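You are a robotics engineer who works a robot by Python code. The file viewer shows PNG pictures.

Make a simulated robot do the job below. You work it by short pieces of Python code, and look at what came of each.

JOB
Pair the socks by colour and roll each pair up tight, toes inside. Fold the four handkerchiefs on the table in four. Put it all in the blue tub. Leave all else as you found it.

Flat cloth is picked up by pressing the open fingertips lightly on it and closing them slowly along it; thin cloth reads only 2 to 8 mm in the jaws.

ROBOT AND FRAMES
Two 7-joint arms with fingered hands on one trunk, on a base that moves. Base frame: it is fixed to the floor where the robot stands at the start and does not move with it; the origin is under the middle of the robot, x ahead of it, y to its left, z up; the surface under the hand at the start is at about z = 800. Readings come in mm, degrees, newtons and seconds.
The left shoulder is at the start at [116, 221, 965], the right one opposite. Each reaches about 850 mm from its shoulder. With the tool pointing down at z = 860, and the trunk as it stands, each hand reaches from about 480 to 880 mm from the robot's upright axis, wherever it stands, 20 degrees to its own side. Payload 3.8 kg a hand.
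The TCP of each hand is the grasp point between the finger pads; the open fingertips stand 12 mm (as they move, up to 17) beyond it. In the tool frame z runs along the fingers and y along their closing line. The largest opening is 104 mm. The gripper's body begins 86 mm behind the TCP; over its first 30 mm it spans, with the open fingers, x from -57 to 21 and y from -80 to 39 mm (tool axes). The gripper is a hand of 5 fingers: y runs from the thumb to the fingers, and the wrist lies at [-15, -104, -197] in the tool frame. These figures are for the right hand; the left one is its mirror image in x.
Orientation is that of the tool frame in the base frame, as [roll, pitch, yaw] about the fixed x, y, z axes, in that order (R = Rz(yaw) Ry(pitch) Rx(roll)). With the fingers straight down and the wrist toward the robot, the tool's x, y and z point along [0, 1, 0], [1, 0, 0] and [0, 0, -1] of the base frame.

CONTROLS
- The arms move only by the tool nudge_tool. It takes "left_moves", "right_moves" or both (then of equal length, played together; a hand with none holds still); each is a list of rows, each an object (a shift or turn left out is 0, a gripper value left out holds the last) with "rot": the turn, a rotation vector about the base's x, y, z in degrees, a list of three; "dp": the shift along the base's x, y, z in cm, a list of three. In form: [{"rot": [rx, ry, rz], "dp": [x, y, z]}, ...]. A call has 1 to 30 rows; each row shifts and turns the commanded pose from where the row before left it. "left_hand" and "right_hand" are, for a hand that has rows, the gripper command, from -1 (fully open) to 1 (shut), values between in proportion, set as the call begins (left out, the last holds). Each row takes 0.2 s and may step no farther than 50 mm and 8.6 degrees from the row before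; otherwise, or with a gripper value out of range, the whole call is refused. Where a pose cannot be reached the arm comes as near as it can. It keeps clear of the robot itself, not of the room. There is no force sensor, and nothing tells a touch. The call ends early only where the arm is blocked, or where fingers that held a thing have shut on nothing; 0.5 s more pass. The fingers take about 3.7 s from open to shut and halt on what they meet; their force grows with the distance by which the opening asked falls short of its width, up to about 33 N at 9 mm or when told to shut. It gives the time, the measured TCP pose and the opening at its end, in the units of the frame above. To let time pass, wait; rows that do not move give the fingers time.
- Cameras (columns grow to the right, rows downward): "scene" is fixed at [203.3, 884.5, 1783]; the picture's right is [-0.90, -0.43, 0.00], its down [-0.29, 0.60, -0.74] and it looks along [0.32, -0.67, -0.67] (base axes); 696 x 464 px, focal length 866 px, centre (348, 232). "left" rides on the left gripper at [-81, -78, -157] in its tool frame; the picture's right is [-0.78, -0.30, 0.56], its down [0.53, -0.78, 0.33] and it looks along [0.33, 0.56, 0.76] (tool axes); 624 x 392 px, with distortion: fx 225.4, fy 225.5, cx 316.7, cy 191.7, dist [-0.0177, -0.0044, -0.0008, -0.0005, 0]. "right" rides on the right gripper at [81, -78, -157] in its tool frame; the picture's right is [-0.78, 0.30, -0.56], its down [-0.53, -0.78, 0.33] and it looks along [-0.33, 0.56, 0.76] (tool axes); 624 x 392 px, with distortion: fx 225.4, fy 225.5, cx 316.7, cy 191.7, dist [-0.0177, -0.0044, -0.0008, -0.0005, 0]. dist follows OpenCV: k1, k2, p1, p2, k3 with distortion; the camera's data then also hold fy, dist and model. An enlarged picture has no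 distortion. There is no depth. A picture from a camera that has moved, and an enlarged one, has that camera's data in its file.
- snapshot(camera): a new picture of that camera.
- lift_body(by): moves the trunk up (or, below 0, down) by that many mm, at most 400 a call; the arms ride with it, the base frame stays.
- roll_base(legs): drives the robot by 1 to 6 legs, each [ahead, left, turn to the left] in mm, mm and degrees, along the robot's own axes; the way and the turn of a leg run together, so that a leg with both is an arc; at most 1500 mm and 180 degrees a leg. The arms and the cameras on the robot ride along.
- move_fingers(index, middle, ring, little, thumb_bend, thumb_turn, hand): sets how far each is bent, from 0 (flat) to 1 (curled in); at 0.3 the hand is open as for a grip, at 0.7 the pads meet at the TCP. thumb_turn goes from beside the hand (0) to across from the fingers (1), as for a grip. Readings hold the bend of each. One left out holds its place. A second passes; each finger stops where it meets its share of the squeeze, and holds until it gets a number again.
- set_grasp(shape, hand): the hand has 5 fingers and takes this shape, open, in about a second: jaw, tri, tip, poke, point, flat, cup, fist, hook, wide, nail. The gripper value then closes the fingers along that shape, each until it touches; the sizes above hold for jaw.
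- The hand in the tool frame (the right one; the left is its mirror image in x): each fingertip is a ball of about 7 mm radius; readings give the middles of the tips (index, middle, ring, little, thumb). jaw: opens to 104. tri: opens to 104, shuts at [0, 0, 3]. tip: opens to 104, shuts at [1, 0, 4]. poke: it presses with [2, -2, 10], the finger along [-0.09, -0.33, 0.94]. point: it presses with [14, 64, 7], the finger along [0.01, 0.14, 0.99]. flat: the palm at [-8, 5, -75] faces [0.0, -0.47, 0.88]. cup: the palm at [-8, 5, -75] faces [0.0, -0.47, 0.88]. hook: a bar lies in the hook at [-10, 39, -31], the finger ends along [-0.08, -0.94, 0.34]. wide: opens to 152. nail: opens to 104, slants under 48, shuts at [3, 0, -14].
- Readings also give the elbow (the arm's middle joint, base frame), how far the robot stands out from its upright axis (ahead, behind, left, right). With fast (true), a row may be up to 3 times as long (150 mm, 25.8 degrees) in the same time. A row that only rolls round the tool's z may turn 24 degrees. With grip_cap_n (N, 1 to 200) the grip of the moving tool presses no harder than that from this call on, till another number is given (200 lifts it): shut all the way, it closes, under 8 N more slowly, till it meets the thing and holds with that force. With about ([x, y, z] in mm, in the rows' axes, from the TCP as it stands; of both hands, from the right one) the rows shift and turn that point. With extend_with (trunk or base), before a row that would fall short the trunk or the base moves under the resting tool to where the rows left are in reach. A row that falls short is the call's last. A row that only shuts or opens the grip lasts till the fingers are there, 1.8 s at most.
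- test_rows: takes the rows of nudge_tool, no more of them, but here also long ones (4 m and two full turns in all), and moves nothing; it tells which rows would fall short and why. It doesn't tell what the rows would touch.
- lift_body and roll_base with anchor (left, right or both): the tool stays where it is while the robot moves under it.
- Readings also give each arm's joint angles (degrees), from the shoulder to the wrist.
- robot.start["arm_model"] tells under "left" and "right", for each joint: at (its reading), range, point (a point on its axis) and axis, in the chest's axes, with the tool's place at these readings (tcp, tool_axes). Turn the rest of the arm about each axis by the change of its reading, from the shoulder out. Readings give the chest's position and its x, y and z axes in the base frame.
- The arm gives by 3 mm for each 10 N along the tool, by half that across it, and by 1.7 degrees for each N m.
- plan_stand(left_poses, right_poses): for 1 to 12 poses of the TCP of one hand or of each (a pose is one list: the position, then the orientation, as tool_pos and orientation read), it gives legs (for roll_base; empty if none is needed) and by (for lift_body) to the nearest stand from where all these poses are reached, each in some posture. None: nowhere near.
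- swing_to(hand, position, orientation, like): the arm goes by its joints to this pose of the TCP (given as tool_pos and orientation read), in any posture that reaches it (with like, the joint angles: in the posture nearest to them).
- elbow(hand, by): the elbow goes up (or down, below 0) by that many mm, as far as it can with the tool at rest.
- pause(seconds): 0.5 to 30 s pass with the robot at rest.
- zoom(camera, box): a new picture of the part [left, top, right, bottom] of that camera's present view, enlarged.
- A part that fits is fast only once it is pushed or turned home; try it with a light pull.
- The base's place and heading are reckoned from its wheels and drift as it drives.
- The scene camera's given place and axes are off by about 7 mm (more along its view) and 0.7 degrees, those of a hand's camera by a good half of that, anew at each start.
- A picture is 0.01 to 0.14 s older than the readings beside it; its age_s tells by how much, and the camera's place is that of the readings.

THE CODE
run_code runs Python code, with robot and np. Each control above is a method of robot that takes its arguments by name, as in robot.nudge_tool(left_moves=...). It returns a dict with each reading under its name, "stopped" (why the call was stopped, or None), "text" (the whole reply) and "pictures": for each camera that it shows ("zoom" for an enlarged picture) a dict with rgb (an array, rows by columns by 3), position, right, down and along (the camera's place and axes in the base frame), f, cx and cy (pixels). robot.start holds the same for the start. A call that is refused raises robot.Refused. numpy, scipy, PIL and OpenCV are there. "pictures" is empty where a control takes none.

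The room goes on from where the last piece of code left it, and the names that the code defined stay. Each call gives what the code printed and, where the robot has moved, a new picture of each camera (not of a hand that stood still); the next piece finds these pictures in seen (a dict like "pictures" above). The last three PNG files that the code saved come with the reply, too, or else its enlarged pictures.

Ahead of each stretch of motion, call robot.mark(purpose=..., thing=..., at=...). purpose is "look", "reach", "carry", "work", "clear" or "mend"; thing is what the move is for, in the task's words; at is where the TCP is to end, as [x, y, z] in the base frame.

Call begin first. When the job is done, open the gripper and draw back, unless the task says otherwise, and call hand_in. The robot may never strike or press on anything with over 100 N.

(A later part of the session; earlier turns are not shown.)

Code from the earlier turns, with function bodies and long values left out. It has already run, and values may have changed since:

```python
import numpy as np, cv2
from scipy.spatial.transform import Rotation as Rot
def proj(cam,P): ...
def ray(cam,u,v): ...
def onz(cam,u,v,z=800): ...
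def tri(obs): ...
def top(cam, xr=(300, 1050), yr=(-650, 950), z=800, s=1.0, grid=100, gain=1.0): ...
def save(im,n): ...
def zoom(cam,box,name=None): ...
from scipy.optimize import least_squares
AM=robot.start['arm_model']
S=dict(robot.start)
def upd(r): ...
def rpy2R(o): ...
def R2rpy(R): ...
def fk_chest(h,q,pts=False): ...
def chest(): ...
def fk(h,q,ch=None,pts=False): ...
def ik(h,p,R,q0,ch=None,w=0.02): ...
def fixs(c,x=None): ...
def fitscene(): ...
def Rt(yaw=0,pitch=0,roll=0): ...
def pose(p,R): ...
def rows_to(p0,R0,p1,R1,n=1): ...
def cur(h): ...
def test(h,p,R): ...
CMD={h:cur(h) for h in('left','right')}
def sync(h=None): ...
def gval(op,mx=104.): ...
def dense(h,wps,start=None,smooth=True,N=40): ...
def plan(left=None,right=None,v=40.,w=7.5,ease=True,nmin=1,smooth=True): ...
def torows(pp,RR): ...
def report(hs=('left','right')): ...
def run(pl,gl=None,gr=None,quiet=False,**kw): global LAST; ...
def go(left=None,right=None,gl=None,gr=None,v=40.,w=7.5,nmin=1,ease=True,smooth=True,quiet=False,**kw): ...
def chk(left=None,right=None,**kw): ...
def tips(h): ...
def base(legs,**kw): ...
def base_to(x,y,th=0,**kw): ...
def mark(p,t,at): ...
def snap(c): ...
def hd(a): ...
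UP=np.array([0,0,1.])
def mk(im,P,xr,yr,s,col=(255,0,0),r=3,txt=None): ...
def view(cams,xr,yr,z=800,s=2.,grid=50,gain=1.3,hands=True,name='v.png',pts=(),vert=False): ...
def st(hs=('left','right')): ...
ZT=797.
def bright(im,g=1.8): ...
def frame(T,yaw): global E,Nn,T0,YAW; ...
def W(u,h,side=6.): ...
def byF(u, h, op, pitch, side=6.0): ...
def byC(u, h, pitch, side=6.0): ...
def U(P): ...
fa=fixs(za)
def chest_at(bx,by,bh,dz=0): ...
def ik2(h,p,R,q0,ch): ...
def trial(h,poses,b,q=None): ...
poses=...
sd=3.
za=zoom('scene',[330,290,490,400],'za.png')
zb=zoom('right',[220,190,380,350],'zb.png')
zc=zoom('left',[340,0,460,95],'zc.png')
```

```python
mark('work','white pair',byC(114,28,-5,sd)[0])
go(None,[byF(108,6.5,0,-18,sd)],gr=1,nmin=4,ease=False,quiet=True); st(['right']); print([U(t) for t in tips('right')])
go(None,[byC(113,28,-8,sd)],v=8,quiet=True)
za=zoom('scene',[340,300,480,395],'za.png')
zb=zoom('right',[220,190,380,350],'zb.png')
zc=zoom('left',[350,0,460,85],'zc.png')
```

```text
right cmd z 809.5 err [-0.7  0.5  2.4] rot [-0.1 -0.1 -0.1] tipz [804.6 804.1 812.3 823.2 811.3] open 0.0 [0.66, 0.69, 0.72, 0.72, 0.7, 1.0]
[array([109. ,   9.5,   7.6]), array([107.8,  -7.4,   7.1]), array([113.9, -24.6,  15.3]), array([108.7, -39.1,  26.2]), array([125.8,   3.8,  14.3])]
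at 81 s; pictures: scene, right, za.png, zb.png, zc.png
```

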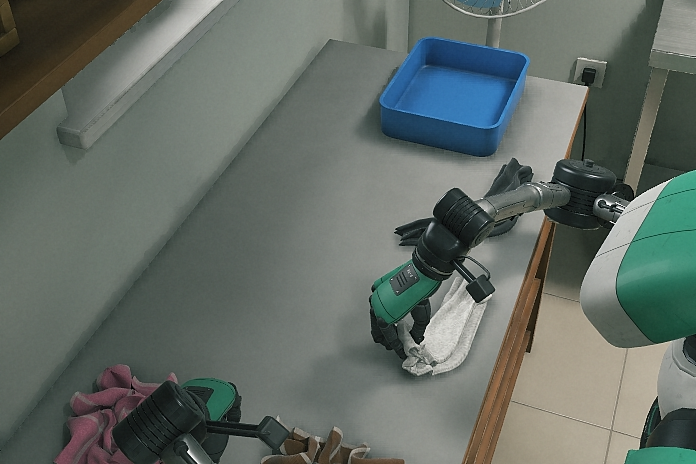

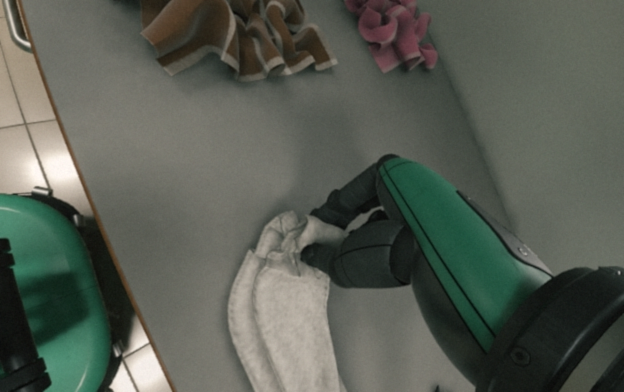

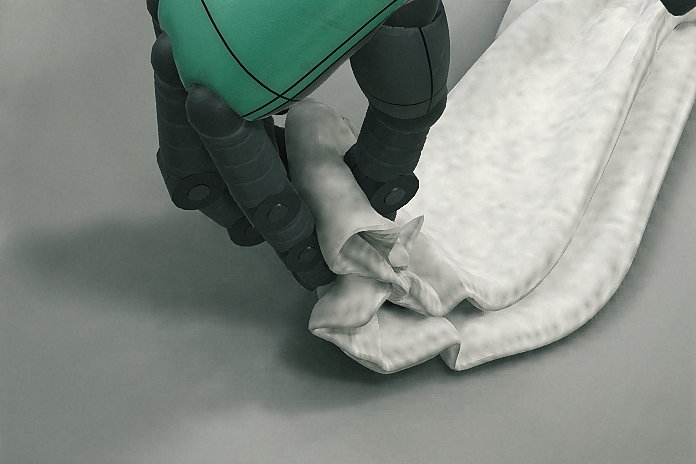

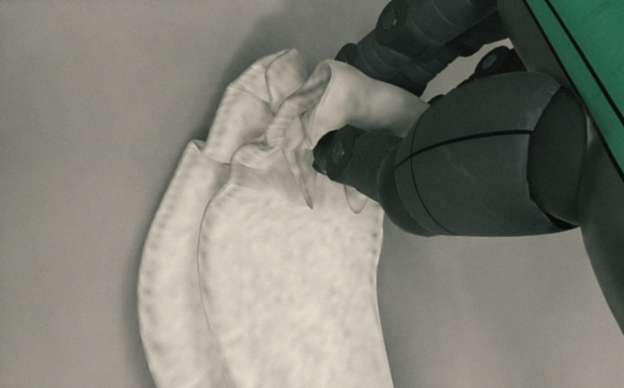

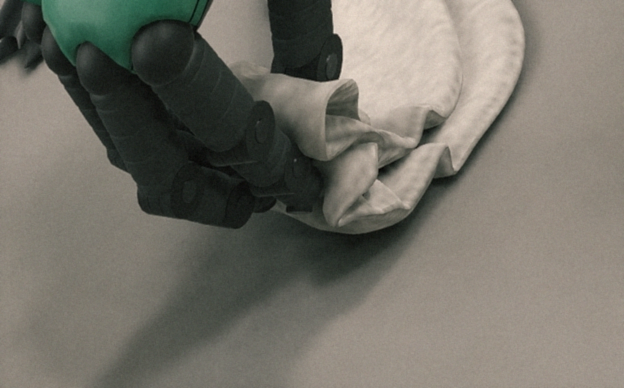

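```python
p0=CMD['right'][0].copy(); print(p0)
Rw=[(p0+[60,12,0],Rt(24,-8)),(p0+[120,12,0],Rt(11,-8)),(p0+[175,8,0],Rt(4,-8))]
mark('work','white pair',Rw[-1][0])
if chk(None,Rw): go(None,Rw,v=20)
view([seen['right'] if False else snap('right'),snap('scene')],(440,740),(-120,220),s=2,z=808,gain=1.1,hands=True)
za=zoom('scene',[220,230,460,390],'za.png')
```

```text
[500.43094598 115.99017588 828.96107227]
7 rows: every row is in reach
right fingertips at the last pose, as now bent (base frame): [[680.0, 132.0, 824.0], [682.0, 114.0, 823.0], [676.0, 97.0, 830.0], [680.0, 81.0, 842.0], [664.0, 123.0, 827.0]]
right: tcp [673.8 123.3 829.3] err [-1.6 -0.7  0.3] rot [-0.1 -0.2  0. ] open 0.0 elbow [ 390. -134.  944.] q [ 105   14  -67   72 -125   88 -133]
at 84 s; pictures: scene, right, v.png, za.png
```

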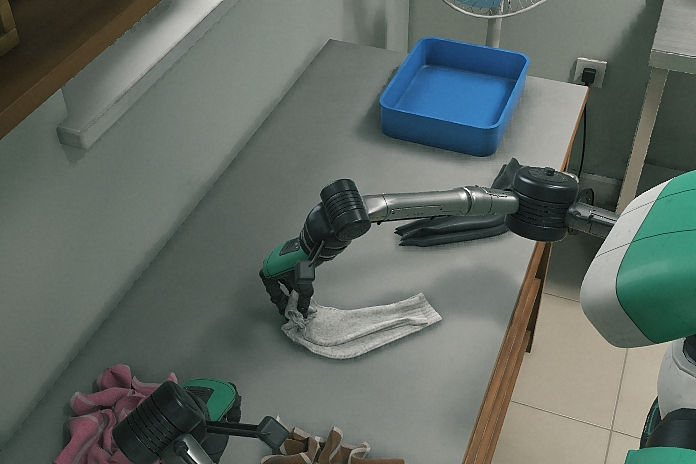

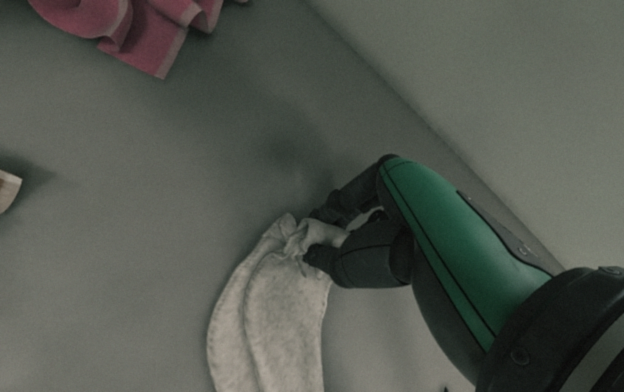

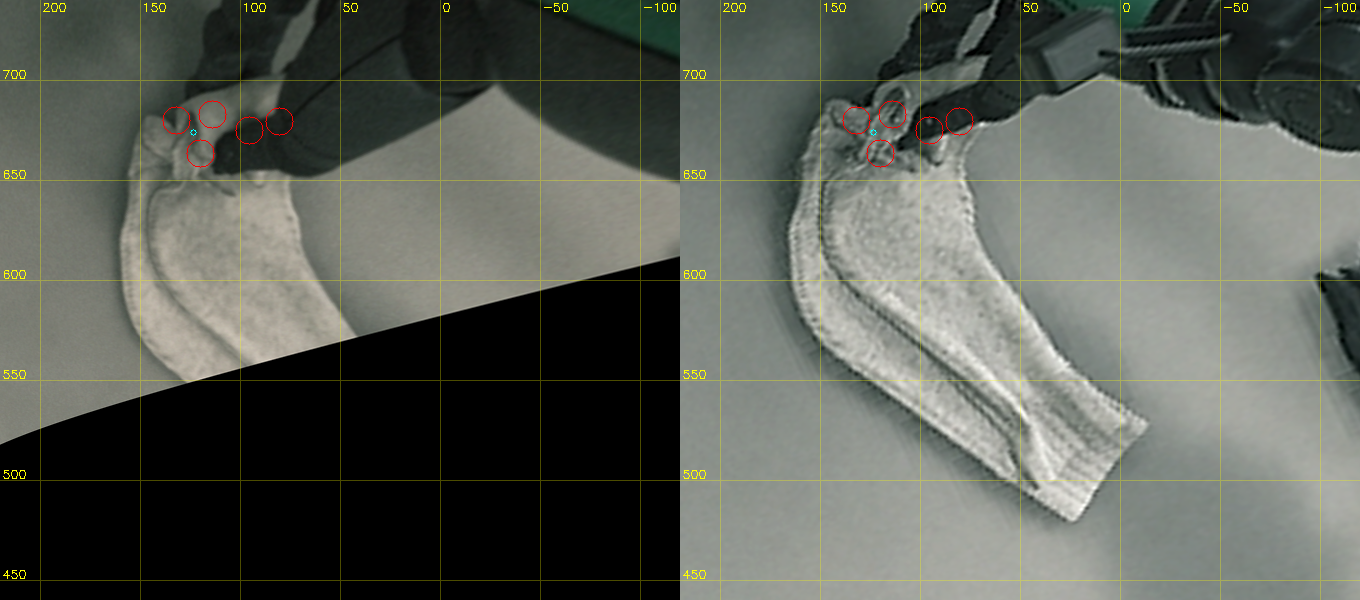

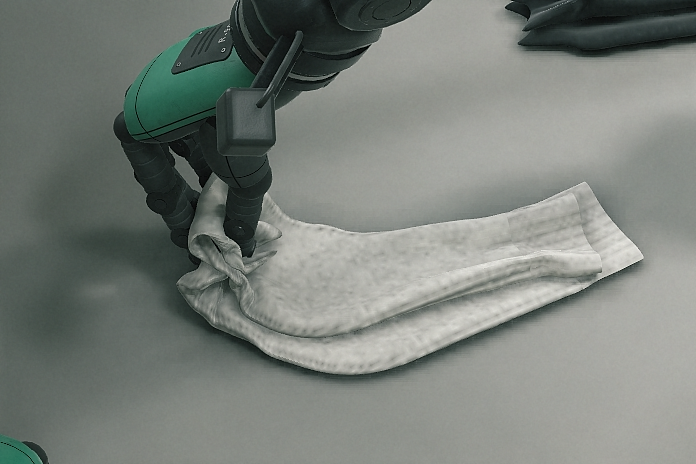

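```python
mark('work','white pair',[630,112,838])
r=upd(robot.lift_body(by=110,anchor='right')); print(r['stopped'],S['chest position'],S['chest axes'],S['trunk travel left (down, up)']); report(); sync()
def PC(x,y,h,yaw,pitch):
    R=Rt(yaw,pitch); return (np.array([x,y,ZT+h])-R@np.array([0,0,4.]),R)
Rw=[PC(666,121,38,6,12),PC(648,118,44,11,32),PC(626,113,39,16,48)]
if chk(None,Rw): go(None,Rw,v=10,w=7)
za=zoom('scene',[260,270,440,390],'za.png')
zb=zoom('right',[220,190,380,350],'zb.png')
```

```text
None [14.2, 132.5, 1108.0] [[0.9807, -0.0058, -0.1954], [0.0059, 1.0, -0.0001], [0.1954, -0.001, 0.9807]] [-183.0, 274.0]
left: tcp [ 599.7  429.5 1034.2] err [ -0.3  -0.5 109.2] rot [-0.1  0.1 -0.2] open 63.1 elbow [ 292.  523. 1069.] q [  88   39  -32   59   85 -104  -53]
right: tcp [674.4 123.7 828.7] err [-1.  -0.3 -0.3] rot [0.2 0.1 0.2] open 0.0 elbow [ 338.  -97. 1036.] q [  87    7  -74   52 -128   70 -139]
9 rows: right hand would fall short: row 7, 8, 9 (row 7: joint 5 at its end (1 is at the shoulder); short by 8.0 mm and 6.0 degrees; another posture of the arm reaches the last pose; with extend_with the robot looks for a place from which the rows are in reach)
right fingertips at the last pose, as now bent (base frame): [[629.0, 122.0, 842.0], [636.0, 105.0, 842.0], [630.0, 86.0, 840.0], [627.0, 68.0, 849.0], [620.0, 109.0, 830.0]]
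at 86 s; pictures: scene, left, za.png, zb.png
```

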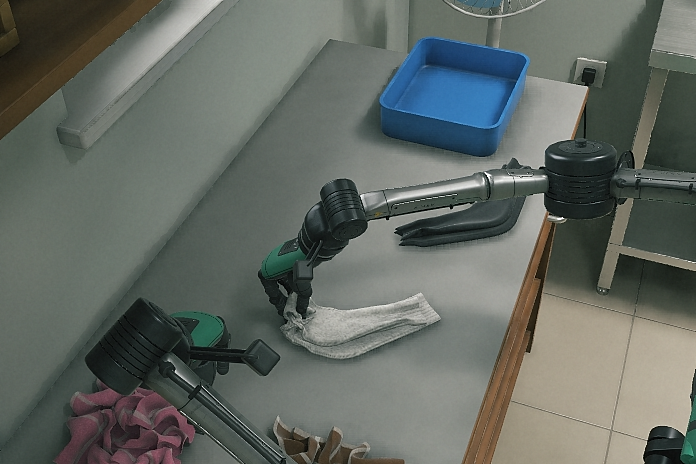

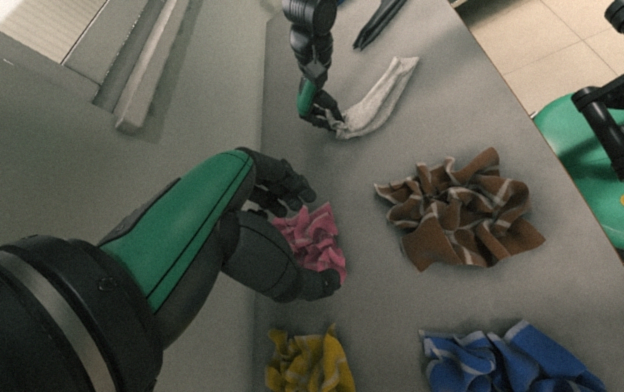

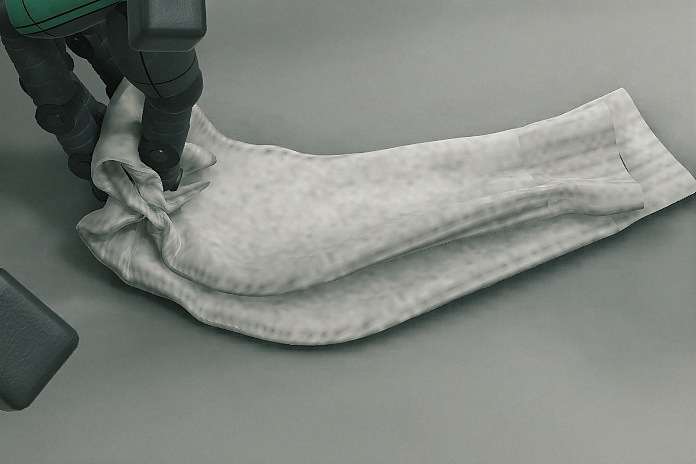

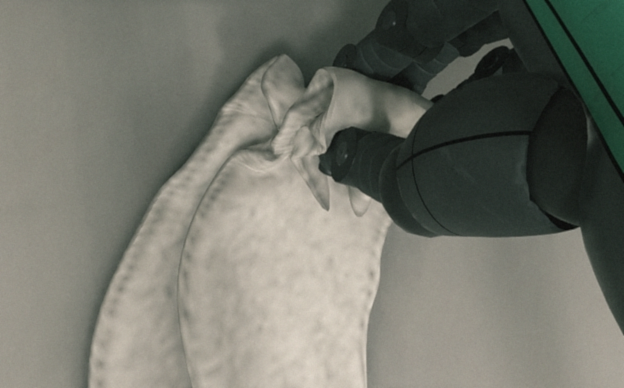

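```python
for yw,pt in [(16,38),(24,40),(24,45),(30,45),(10,40)]:
    print(yw,pt,end=' '); 
    Rw=[PC(666,121,38,6+(yw-6)*0.2,12),PC(648,118,44,6+(yw-6)*0.6,pt*0.68),PC(626,113,39,yw,pt)]
    pl=plan(None,Rw,v=10,w=7); t=robot.test_rows(right_moves=torows(*pl['right']))['text']; print(t.split('\n')[0][:200])
```

```text
16 38 right hand would fall short: row 7, 8, 9 (row 7: joint 5 at its end (1 is at the shoulder); short by 7.0 mm and 4.0 degrees; another posture of the arm reaches the last pose; with extend_with the robo
24 40 right hand would fall short: row 7, 8, 9 (row 7: joint 5 at its end (1 is at the shoulder); short by 8.0 mm and 6.0 degrees; another posture of the arm reaches the last pose; with extend_with the robo
24 45 right hand would fall short: row 7, 8, 9, 10 (row 7: joint 5 at its end (1 is at the shoulder); short by 6.0 mm and 6.0 degrees; another posture of the arm reaches the last pose; with extend_with the 
30 45 right hand would fall short: row 7, 8, 9, 10 (row 7: joint 5 at its end (1 is at the shoulder); short by 6.0 mm and 6.0 degrees; another posture of the arm reaches the last pose; with extend_with the 
10 40 right hand would fall short: row 8, 9 (row 8: joint 3, 5 at its end (1 is at the shoulder); short by 10.0 mm and 6.0 degrees; another posture of the arm reaches the last pose; with extend_with the rob
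at 86 s; pictures: scene
```

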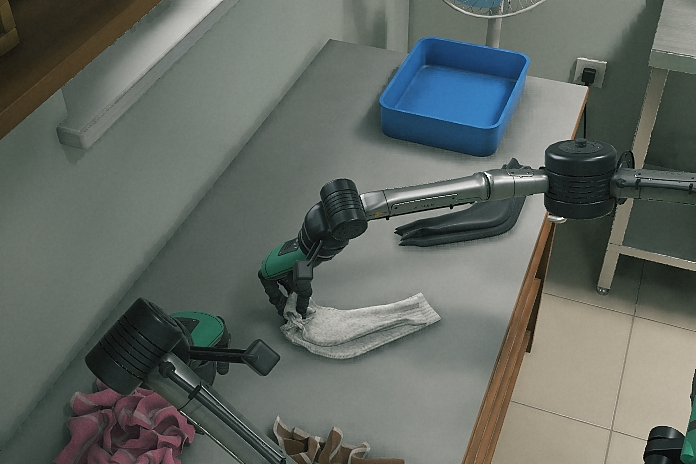

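```python
def sols(h,p,R,ch=None,n=60,seed=0,wide=False):
    rng=np.random.default_rng(seed); lo,hi=np.array(AM[h]['range']).T; out=[]
    q00=np.array(S[h+'_joint angles'],float)
    for i in range(n):
        q0=rng.uniform(lo+5,hi-5)
        if not wide: q0[:4]=np.clip(q00[:4]+rng.normal(0,35,4),lo[:4]+5,hi[:4]-5)
        q,e,er=ik(h,np.array(p,float),R,q0,ch,w=0.002)
        if e<1.5 and er<1: out.append((q,fk(h,q,ch,True)[2][3]))
    out.sort(key=lambda a:(a[0][5]>0,a[1][2]))
    return out
for yw,pt in [(16,45),(16,30)]:
    print(yw,pt)
    for q,el in sols('right',*PC(626,113,39,yw,pt),n=30): print('  ',np.round(q).astype(int),np.round(el))
```

```text
16 45
   [ 25   9 -29 102 -16 -31  30] [ 147. -123.  825.]
   [ 34  21 -42 102 -23 -36  53] [ 180. -177.  851.]
   [ 39  26 -49 102 -24 -38  62] [ 195. -197.  868.]
   [ 43  29 -54 102 -25 -40  68] [ 208. -210.  884.]
   [ 51  33 -63 102 -26 -43  77] [ 226. -226.  908.]
   [ 63  36 -78 102 -26 -47  90] [ 253. -240.  949.]
   [ 66  37 -81 102 -26 -48  92] [ 259. -242.  959.]
   [ 66  37 -81 102 -26 -48  92] [ 259. -242.  959.]
   [ 80  37 -97 102 -24 -52 104] [ 283. -242. 1004.]
   [  87   36 -107  102  -23  -54  111] [ 296. -237. 1032.]
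   [  91   35 -111  102  -22  -55  114] [ 301. -233. 1044.]
   [  47   31  -58  102  154   41 -108] [ 217. -218.  895.]
   [  48   31  -60  102  154   42 -106] [ 220. -221.  899.]
   [ 56  35 -70 102 154  45 -97] [ 239. -234.  926.]
   [ 58  35 -72 102 154  45 -95] [ 243. -236.  933.]
   [  82   37 -100  102  156   53  -75] [ 286. -241. 1011.]
   [  94   34 -114  102  159   56  -64] [ 305. -230. 1055.]
16 30
   [ 42  19 -41 101   0 -52  36] [ 213. -169.  868.]
   [ 56  30 -60 101   3 -51  56] [ 248. -215.  923.]
   [ 60  32 -65 101   3 -51  61] [ 257. -223.  939.]
   [ 62  33 -67 101   3 -51  63] [ 260. -226.  946.]
   [ 64  33 -69 101   3 -51  64] [ 263. -228.  951.]
   [ 64  33 -69 101   3 -51  64] [ 263. -228.  951.]
   [ 72  35 -79 101   4 -51  72] [ 276. -235.  980.]
   [ 81  36 -89 101   5 -50  80] [ 288. -238. 1011.]
   [ 87  36 -96 101   5 -50  86] [ 296. -237. 1034.]
   [  93   35 -104  101    6  -49   93] [ 304. -233. 1059.]
   [  97   34 -109  101    6  -49   97] [ 308. -230. 1073.]
   [ 102   32 -115  101    6  -49  102] [ 312. -223. 1092.]
   [ 112   27 -127  101    7  -47  114] [ 320. -203. 1134.]
at 86 s; pictures: none, as the robot has not moved
```

```python
for pt in (26,22,18,14):
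    Rw=[PC(666,121,38,7,2),PC(650,118,44,11,pt*0.6),PC(630,114,40,15,pt)]
    pl=plan(None,Rw,v=10,w=7); t=robot.test_rows(right_moves=torows(*pl['right']))['text']; print(pt,t.split('\n')[0][:120])
    if 'every row' in t: break
mark('work','white pair',Rw[-1][0])
run(pl)
za=zoom('scene',[260,270,440,390],'za.png')
zb=zoom('right',[220,190,380,350],'zb.png')
zc=zoom('left',[300,80,400,155],'zc.png')
```

```text
26 every row is in reach
right: tcp [628.  113.9 842.3] err [-0.3  0.4  1.7] rot [ 0.1  0.1 -0.3] open 0.0 elbow [ 323. -187. 1155.] q [ 116   24 -130   99 -164   45  -67]
at 89 s; pictures: scene, right, za.png, zb.png, zc.png
```

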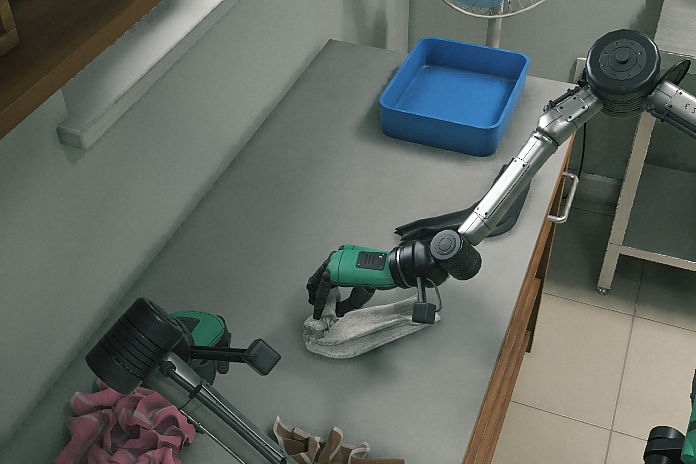

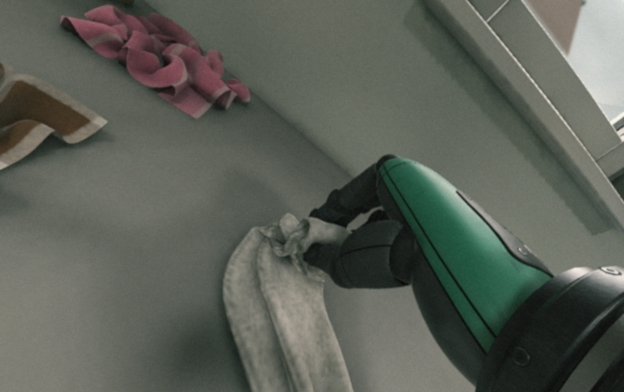

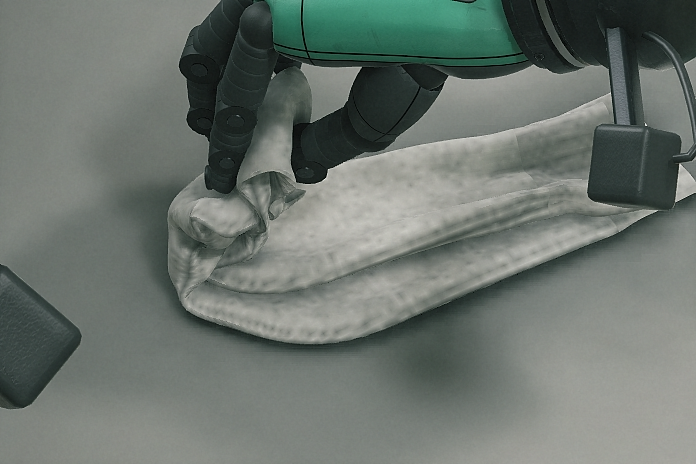

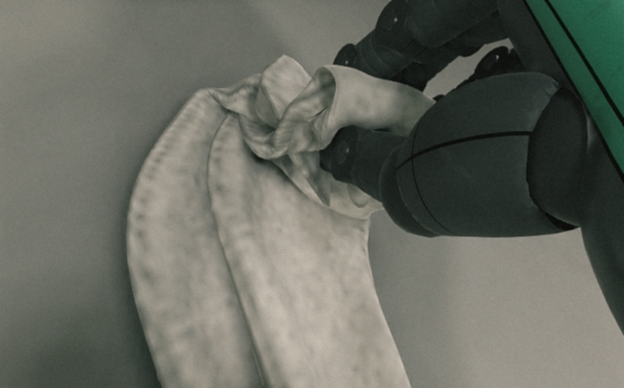

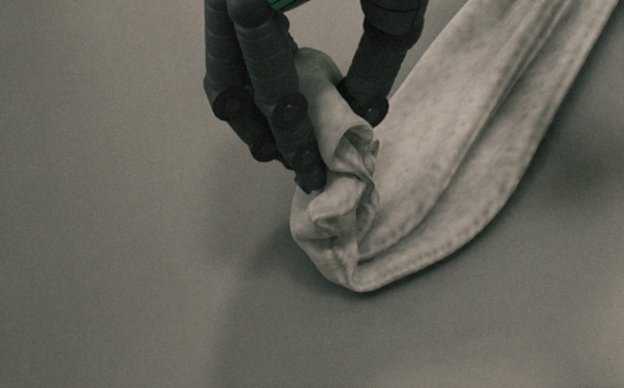

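```python
def PF(x,y,h,op,yaw,pitch):
    R=Rt(yaw,pitch); return (np.array([x,y,ZT+h])-R@np.array([0,op/2+7,4.]),R)
Rw=[PF(622,111,40,0,19,24)]
mark('work','white pair',PF(596,100,27,30,25,0)[0])
go(None,Rw,v=10,quiet=True)
Rw=[PF(608,106,37,15,22,14),PF(596,100,28,30,25,0)]
if chk(None,Rw): go(None,Rw,gr=gval(30),v=7,w=5)
za=zoom('scene',[280,280,440,386],'za.png')
zb=zoom('right',[220,190,380,350],'zb.png')
zc=zoom('left',[310,80,400,148],'zc.png')
```

```text
5 rows: every row is in reach
right fingertips at the last pose, as now bent (base frame): [[579.0, 101.0, 825.0], [588.0, 85.0, 824.0], [587.0, 66.0, 830.0], [595.0, 52.0, 842.0], [568.0, 86.0, 826.0]]
right: tcp [576.7  90.5 831.3] err [ 0.6 -0.2  2.3] rot [ 0.1 -0.4 -0.3] open 30.5 elbow [ 311. -210. 1166.] q [ 119   29 -124   97 -111   37 -122]
at 93 s; pictures: scene, right, za.png, zb.png, zc.png
```

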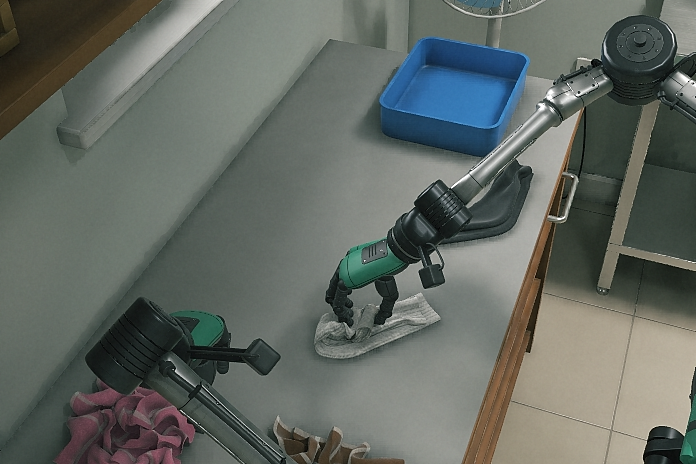

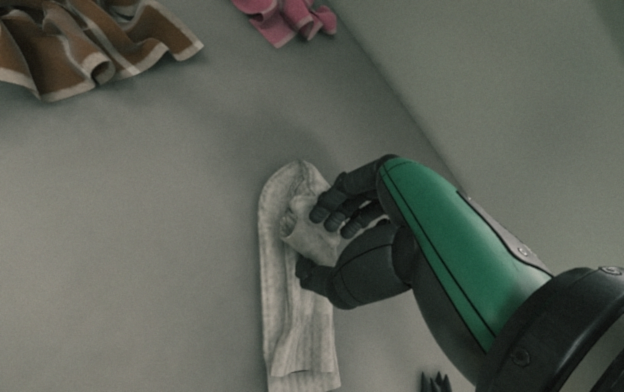

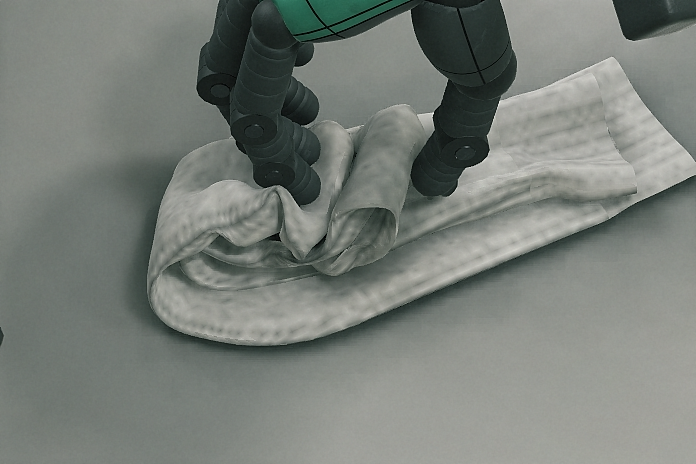

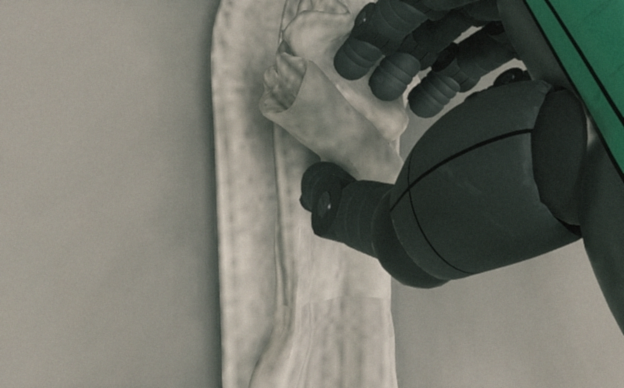

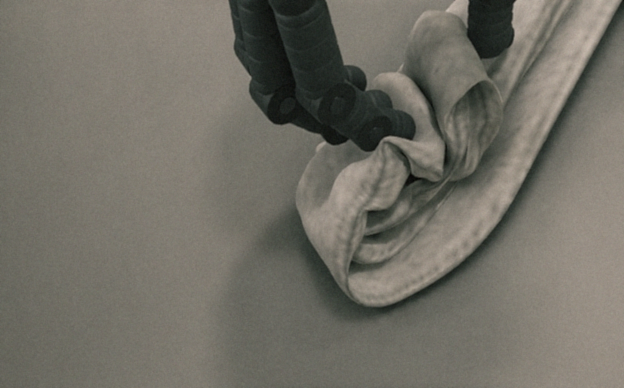

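```python
mark('work','white pair',PC(622,111,30,20,14)[0])
go(None,[PF(594,99,24,8,25,0)],gr=gval(6),nmin=5,ease=False,quiet=True); st(['right'])
Rw=[PC(598,101,32,24,6),PC(626,112,32,21,16)]
if chk(None,Rw): go(None,Rw,v=8,w=5)
za=zoom('scene',[260,270,440,390],'za.png')
zb=zoom('right',[220,190,380,350],'zb.png')
zc=zoom('left',[305,80,400,152],'zc.png')
```

```text
right cmd z 825.0 err [ 0.3 -0.6  1.7] rot [-0.1 -0.3 -0.3] tipz [822.7 823.9 825.9 838.7 825.3] open 7.0 [0.68, 0.7, 0.7, 0.71, 0.68, 1.0]
4 rows: every row is in reach
right fingertips at the last pose, as now bent (base frame): [[632.0, 120.0, 833.0], [638.0, 105.0, 834.0], [640.0, 87.0, 835.0], [643.0, 72.0, 848.0], [619.0, 110.0, 830.0]]
right: tcp [625.6 111.1 834.3] err [ 0.6 -0.5  1.5] rot [-0.2 -0.3 -0.1] open 1.9 elbow [ 318. -209. 1128.] q [ 110   29 -118   95 -144   37  -98]
at 97 s; pictures: scene, right, za.png, zb.png, zc.png
```

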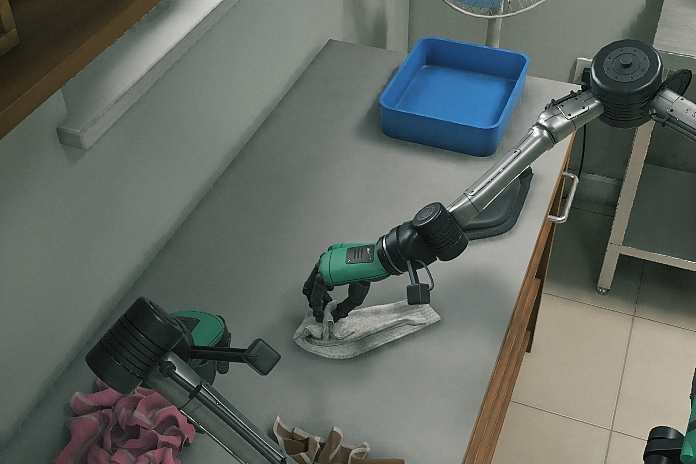

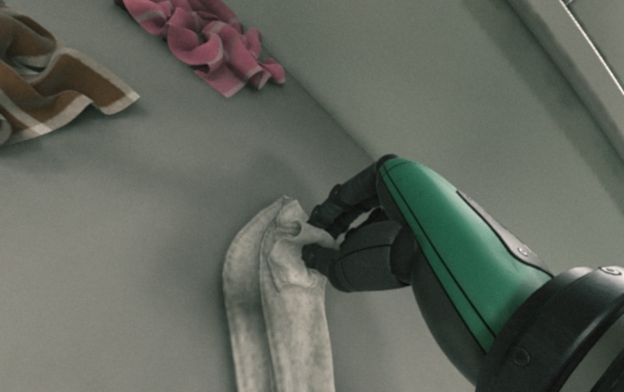

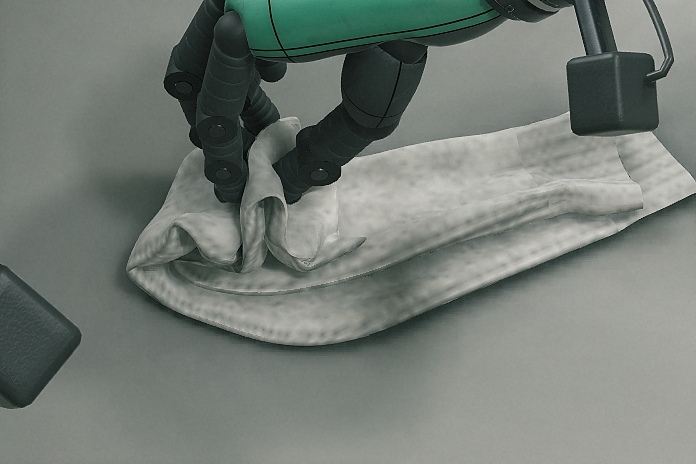

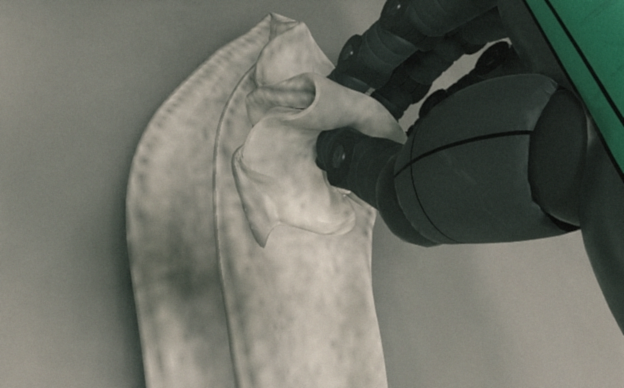

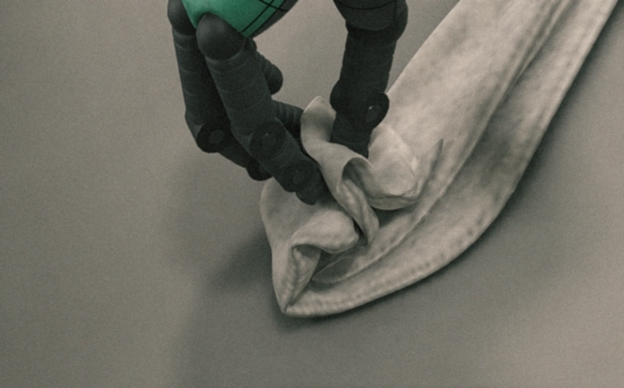

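```python
def track(h,poses,q=None,ch=None,verbose=True):
    q=np.array(S[h+'_joint angles'] if q is None else q,float); out=[]; worst=0
    for p,R in poses:
        q,e=ik2(h,np.array(p,float),R,q,ch); el=fk(h,q,ch,True)[2][3]; worst=max(worst,e)
        out.append(f"e{e:.0f} {np.round(q[4:]).astype(int)} z{el[2]:.0f}")
    if verbose: print(' | '.join(out))
    return worst,q
for P in ([640,130],[560,60]):
  for yw in (-90,-70,-50,-25,0):
    print(P,yw,end=': ')
    track('left',[([*P,810],Rt(yw,0,0)),([*P,810],Rt(yw,0,-35)),([*P,820],Rt(yw,0,0)),([*P,830],Rt(yw,0,25)),([*P,830],Rt(yw,0,45)),([*P,830],Rt(yw,0,65))])
```

```text
[640, 130] -90: e0 [ 85 -77 -75] z1034 | e75 [ 94 -88 -64] z1049 | e0 [ 94 -76 -73] z1041 | e0 [ 77 -56 -59] z988 | e0 [ 55 -41 -53] z958 | e0 [ 27 -29 -52] z907
[640, 130] -70: e0 [ 75 -68 -43] z989 | e42 [ 97 -81 -52] z1042 | e0 [ 82 -66 -41] z1005 | e0 [ 55 -55 -26] z985 | e0 [ 26 -50 -15] z963 | e0 [ -6 -48  -7] z930
[640, 130] -50: e0 [ 64 -61 -11] z983 | e7 [ 80 -75 -39] z1035 | e0 [ 55 -67 -14] z962 | e0 [ 31 -66  -3] z956 | e0 [ 10 -68   3] z950 | e0 [-12 -70   8] z940
[640, 130] -25: e0 [ 45 -63  27] z983 | e0 [ 76 -57   6] z948 | e0 [ 43 -66  25] z976 | e0 [ 28 -76  31] z1003 | e0 [ 19 -83  33] z1018 | e0 [  4 -89  27] z1000
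[640, 130] 0: e0 [ 25 -77  52] z964 | e0 [ 43 -53  50] z915 | e0 [ 29 -77  54] z977 | e0 [ 33 -87  52] z1037 | e0 [ 26 -90  42] z1037 | e21 [  7 -93  32] z1012
[560, 60] -90: e0 [ 78 -74 -49] z973 | e34 [107 -89 -59] z1042 | e0 [ 91 -68 -48] z1006 | e0 [ 66 -53 -36] z988 | e0 [ 36 -46 -29] z954 | e0 [  3 -39 -25] z906
[560, 60] -70: e0 [ 65 -68 -23] z954 | e0 [ 99 -82 -44] z1024 | e0 [ 71 -65 -20] z976 | e0 [ 43 -61  -8] z971 | e0 [ 16 -62  -1] z954 | e0 [-11 -64   3] z933
[560, 60] -50: e0 [ 51 -66   7] z954 | e0 [ 83 -69 -11] z945 | e0 [ 51 -67   7] z955 | e0 [ 29 -73  16] z971 | e0 [ 11 -79  20] z978 | e0 [-10 -85  16] z955
[560, 60] -25: e0 [ 35 -72  41] z960 | e0 [ 63 -55  28] z918 | e0 [ 37 -73  41] z966 | e0 [ 32 -84  47] z1025 | e0 [ 30 -92  47] z1050 | e0 [   5 -101   31] z996
[560, 60] 0: e0 [ 31 -84  71] z986 | e0 [ 34 -53  79] z935 | e0 [ 37 -82  75] z1015 | e0 [ 48 -92  69] z1075 | e0 [  32 -102   52] z1040 | e30 [   5 -108   36] z999
at 97 s; pictures: none, as the robot has not moved
```

```python
mark('clear','white pair',[600,-170,960])
go(None,[PC(626,112,36,21,6)],gr=gval(26),nmin=4,quiet=True)
go(None,[PC(626,108,85,18,4)],v=25,quiet=True)
cf=np.array([503,8,0.])+hd(40)*40
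mark('mend','cuffs of the white pair',cf+UP*845)
L=[([570,260,980],Rt(-60)),(cf+[0,20,890],Rt(-50)),(cf+UP*850,Rt(-50))]
Rw=[([610,-60,930],Rt(10)),([590,-210,950],Rt(5)),([585,-240,955],Rt(5))]
if chk(L,Rw): go(L,Rw,gl=gval(92),gr=gval(60))
view([snap('left'),snap('scene')],(440,700),(-60,200),s=2.5,z=803,gain=1.1,hands=True)
```

```text
13 rows: every row is in reach
left fingertips at the last pose, as now bent (base frame): [[553.0, 1.0, 847.0], [566.0, 12.0, 847.0], [579.0, 22.0, 850.0], [589.0, 32.0, 862.0], [508.0, 64.0, 848.0]]
right fingertips at the last pose, as now bent (base frame): [[604.0, -233.0, 952.0], [606.0, -250.0, 952.0], [607.0, -267.0, 957.0], [610.0, -282.0, 970.0], [564.0, -242.0, 953.0]]
left: tcp [532.9  33.2 851.4] err [-0.7 -0.5  1.4] rot [0.1 0.2 0.3] open 93.1 elbow [305. 384. 947.] q [ 67  11 -56  89  46 -75  11]
right: tcp [ 585.3 -241.1  956.9] err [ 0.3 -1.1  1.9] rot [-0.2 -0.3 -0.1] open 58.9 elbow [ 164. -354. 1153.] q [ 134   70 -122   94  -91   54 -160]
at 102 s; pictures: scene, right, left, v.png
```

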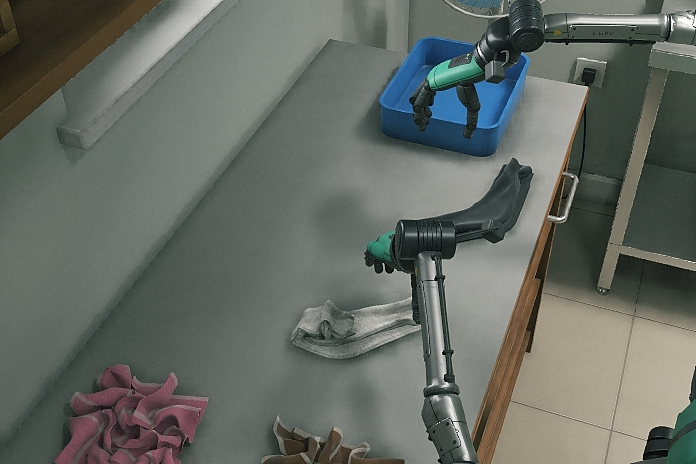

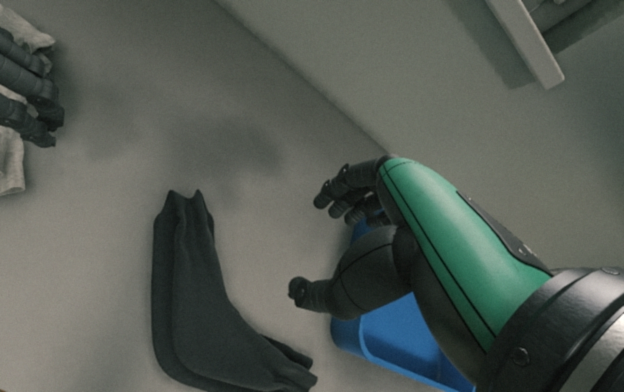

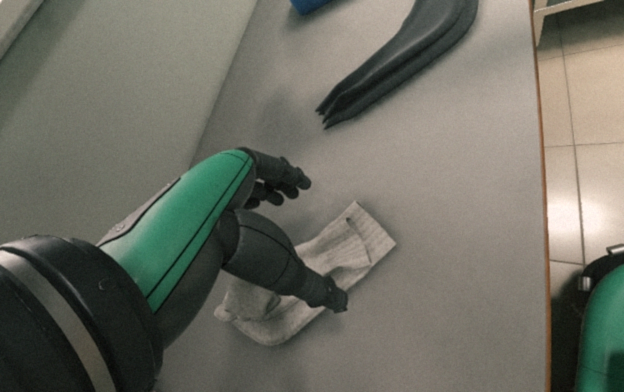

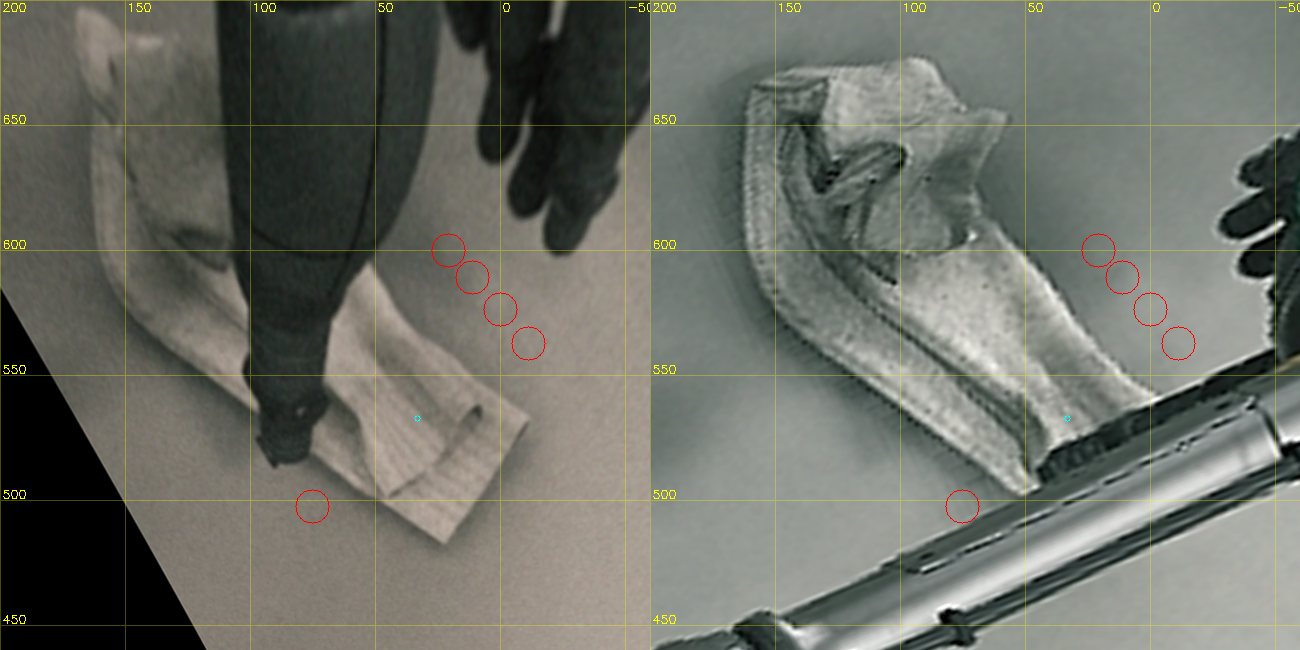

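```python
cf=np.array([540,41,0.])
mark('mend','white pair',[600,235,1130])
go([(cf+UP*807,None)],None,v=18,quiet=True); st(['left'])
go([(cf+UP*807.5,None)],None,gl=gval(8),nmin=3,quiet=True); st(['left'])
L=[(cf+[12,15,880],Rt(-48)),([585,130,1040],Rt(-30)),([598,215,1125],Rt(-8))]
if chk(L,None): go(L,None,v=30)
za=zoom('scene',[240,150,480,420],'za.png')
```

```text
left cmd z 807.0 err [-0.5 -0.4  1.2] rot [0.1 0.1 0.3] tipz [803.4 803.5 807.2 824.8 804.7] open 93.0 [0.35, 0.35, 0.35, 0.35, 0.33, 0.98]
left cmd z 807.5 err [-0.5 -0.6  1.5] rot [0.1 0.1 0.2] tipz [805.3 805.2 808.6 819.9 806. ] open 4.6 [0.7, 0.7, 0.71, 0.72, 0.65, 1.0]
11 rows: every row is in reach
left fingertips at the last pose, as now bent (base frame): [[602.0, 209.0, 1121.0], [605.0, 225.0, 1122.0], [602.0, 243.0, 1127.0], [605.0, 257.0, 1139.0], [582.0, 217.0, 1123.0]]
left: tcp [ 597.4  215.4 1126.3] err [-0.6  0.4  1.3] rot [0.3 0.2 0. ] open 2.2 elbow [ 339.  422. 1096.] q [  96   18  -41   82   47 -107   32]
at 110 s; pictures: scene, left, za.png
```

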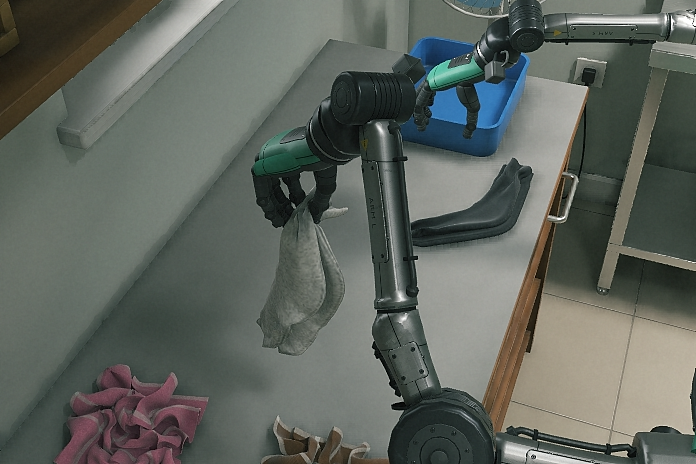

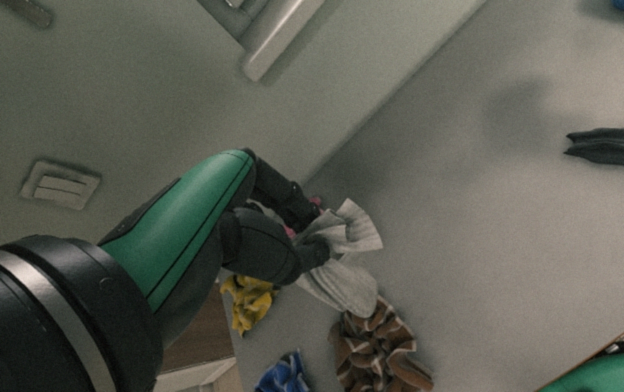

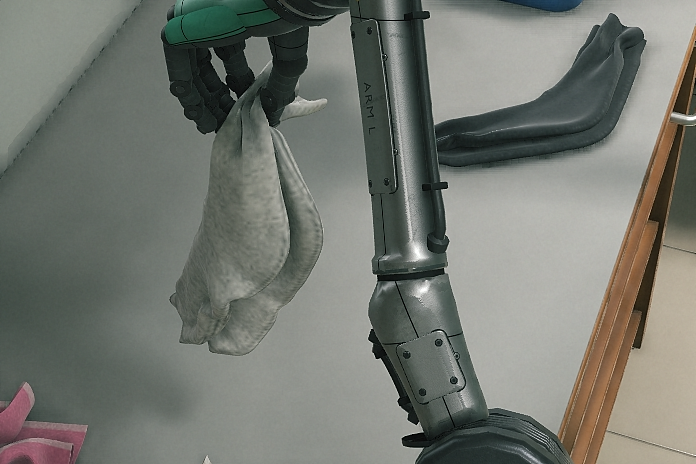

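```python
za=zoom('scene',[235,280,355,365],'za.png')
c=snap('right'); save(c['rgb'],'zb.png')
zc=zoom('left',[270,190,420,330],'zc.png')
```

```text
at 111 s; pictures: za.png, zb.png, zc.png
```

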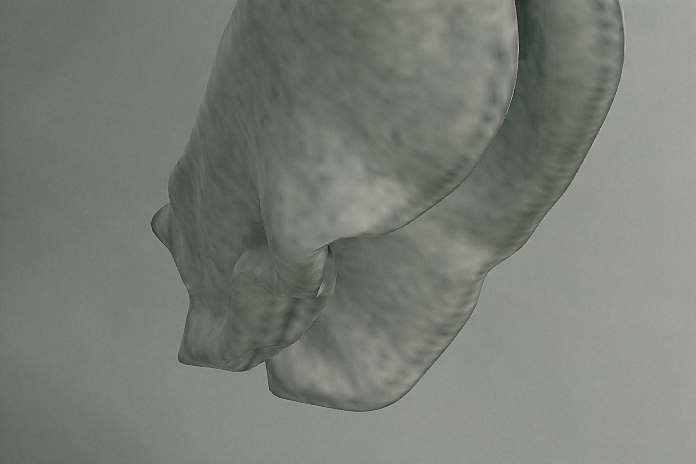

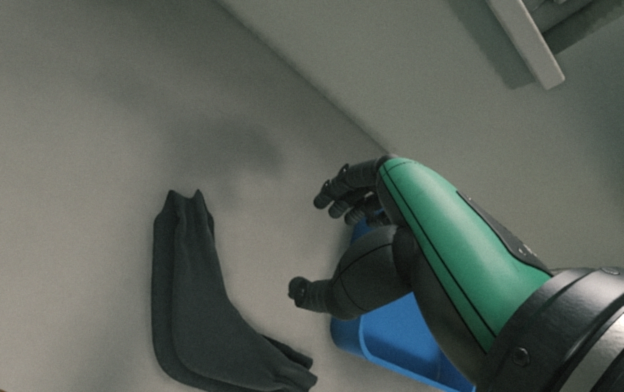

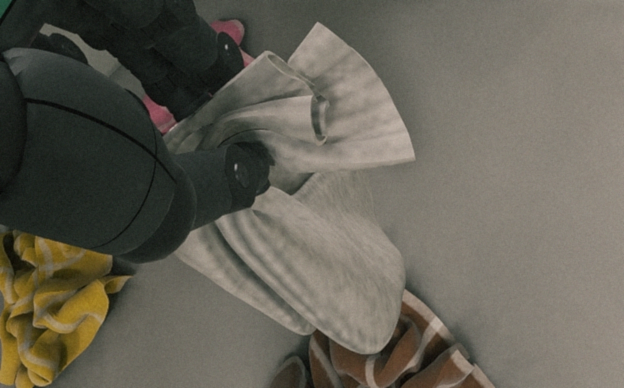

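```python
L=[([590,185,1050],Rt(-8)),([565,105,940],Rt(-7)),([537,25,856],Rt(-6)),([520,-20,826],Rt(-5)),([508,-48,818],Rt(-5))]
mark('mend','white pair',L[-1][0])
if chk(L,None): go(L,None,v=22)
za=zoom('scene',[280,270,500,417],'za.png')
view([snap('left'),snap('scene')],(420,720),(-110,260),s=1.8,z=803,gain=1.1,hands=True)
```

```text
12 rows: every row is in reach
left fingertips at the last pose, as now bent (base frame): [[512.0, -54.0, 815.0], [514.0, -37.0, 814.0], [510.0, -20.0, 820.0], [513.0, -6.0, 832.0], [491.0, -45.0, 816.0]]
left: tcp [507.2 -48.3 819.5] err [-0.8 -0.3  1.5] rot [0.3 0.1 0.2] open 2.2 elbow [316. 290. 984.] q [ 76  -6 -77  77  27 -88  72]
at 116 s; pictures: scene, left, za.png, v.png
```

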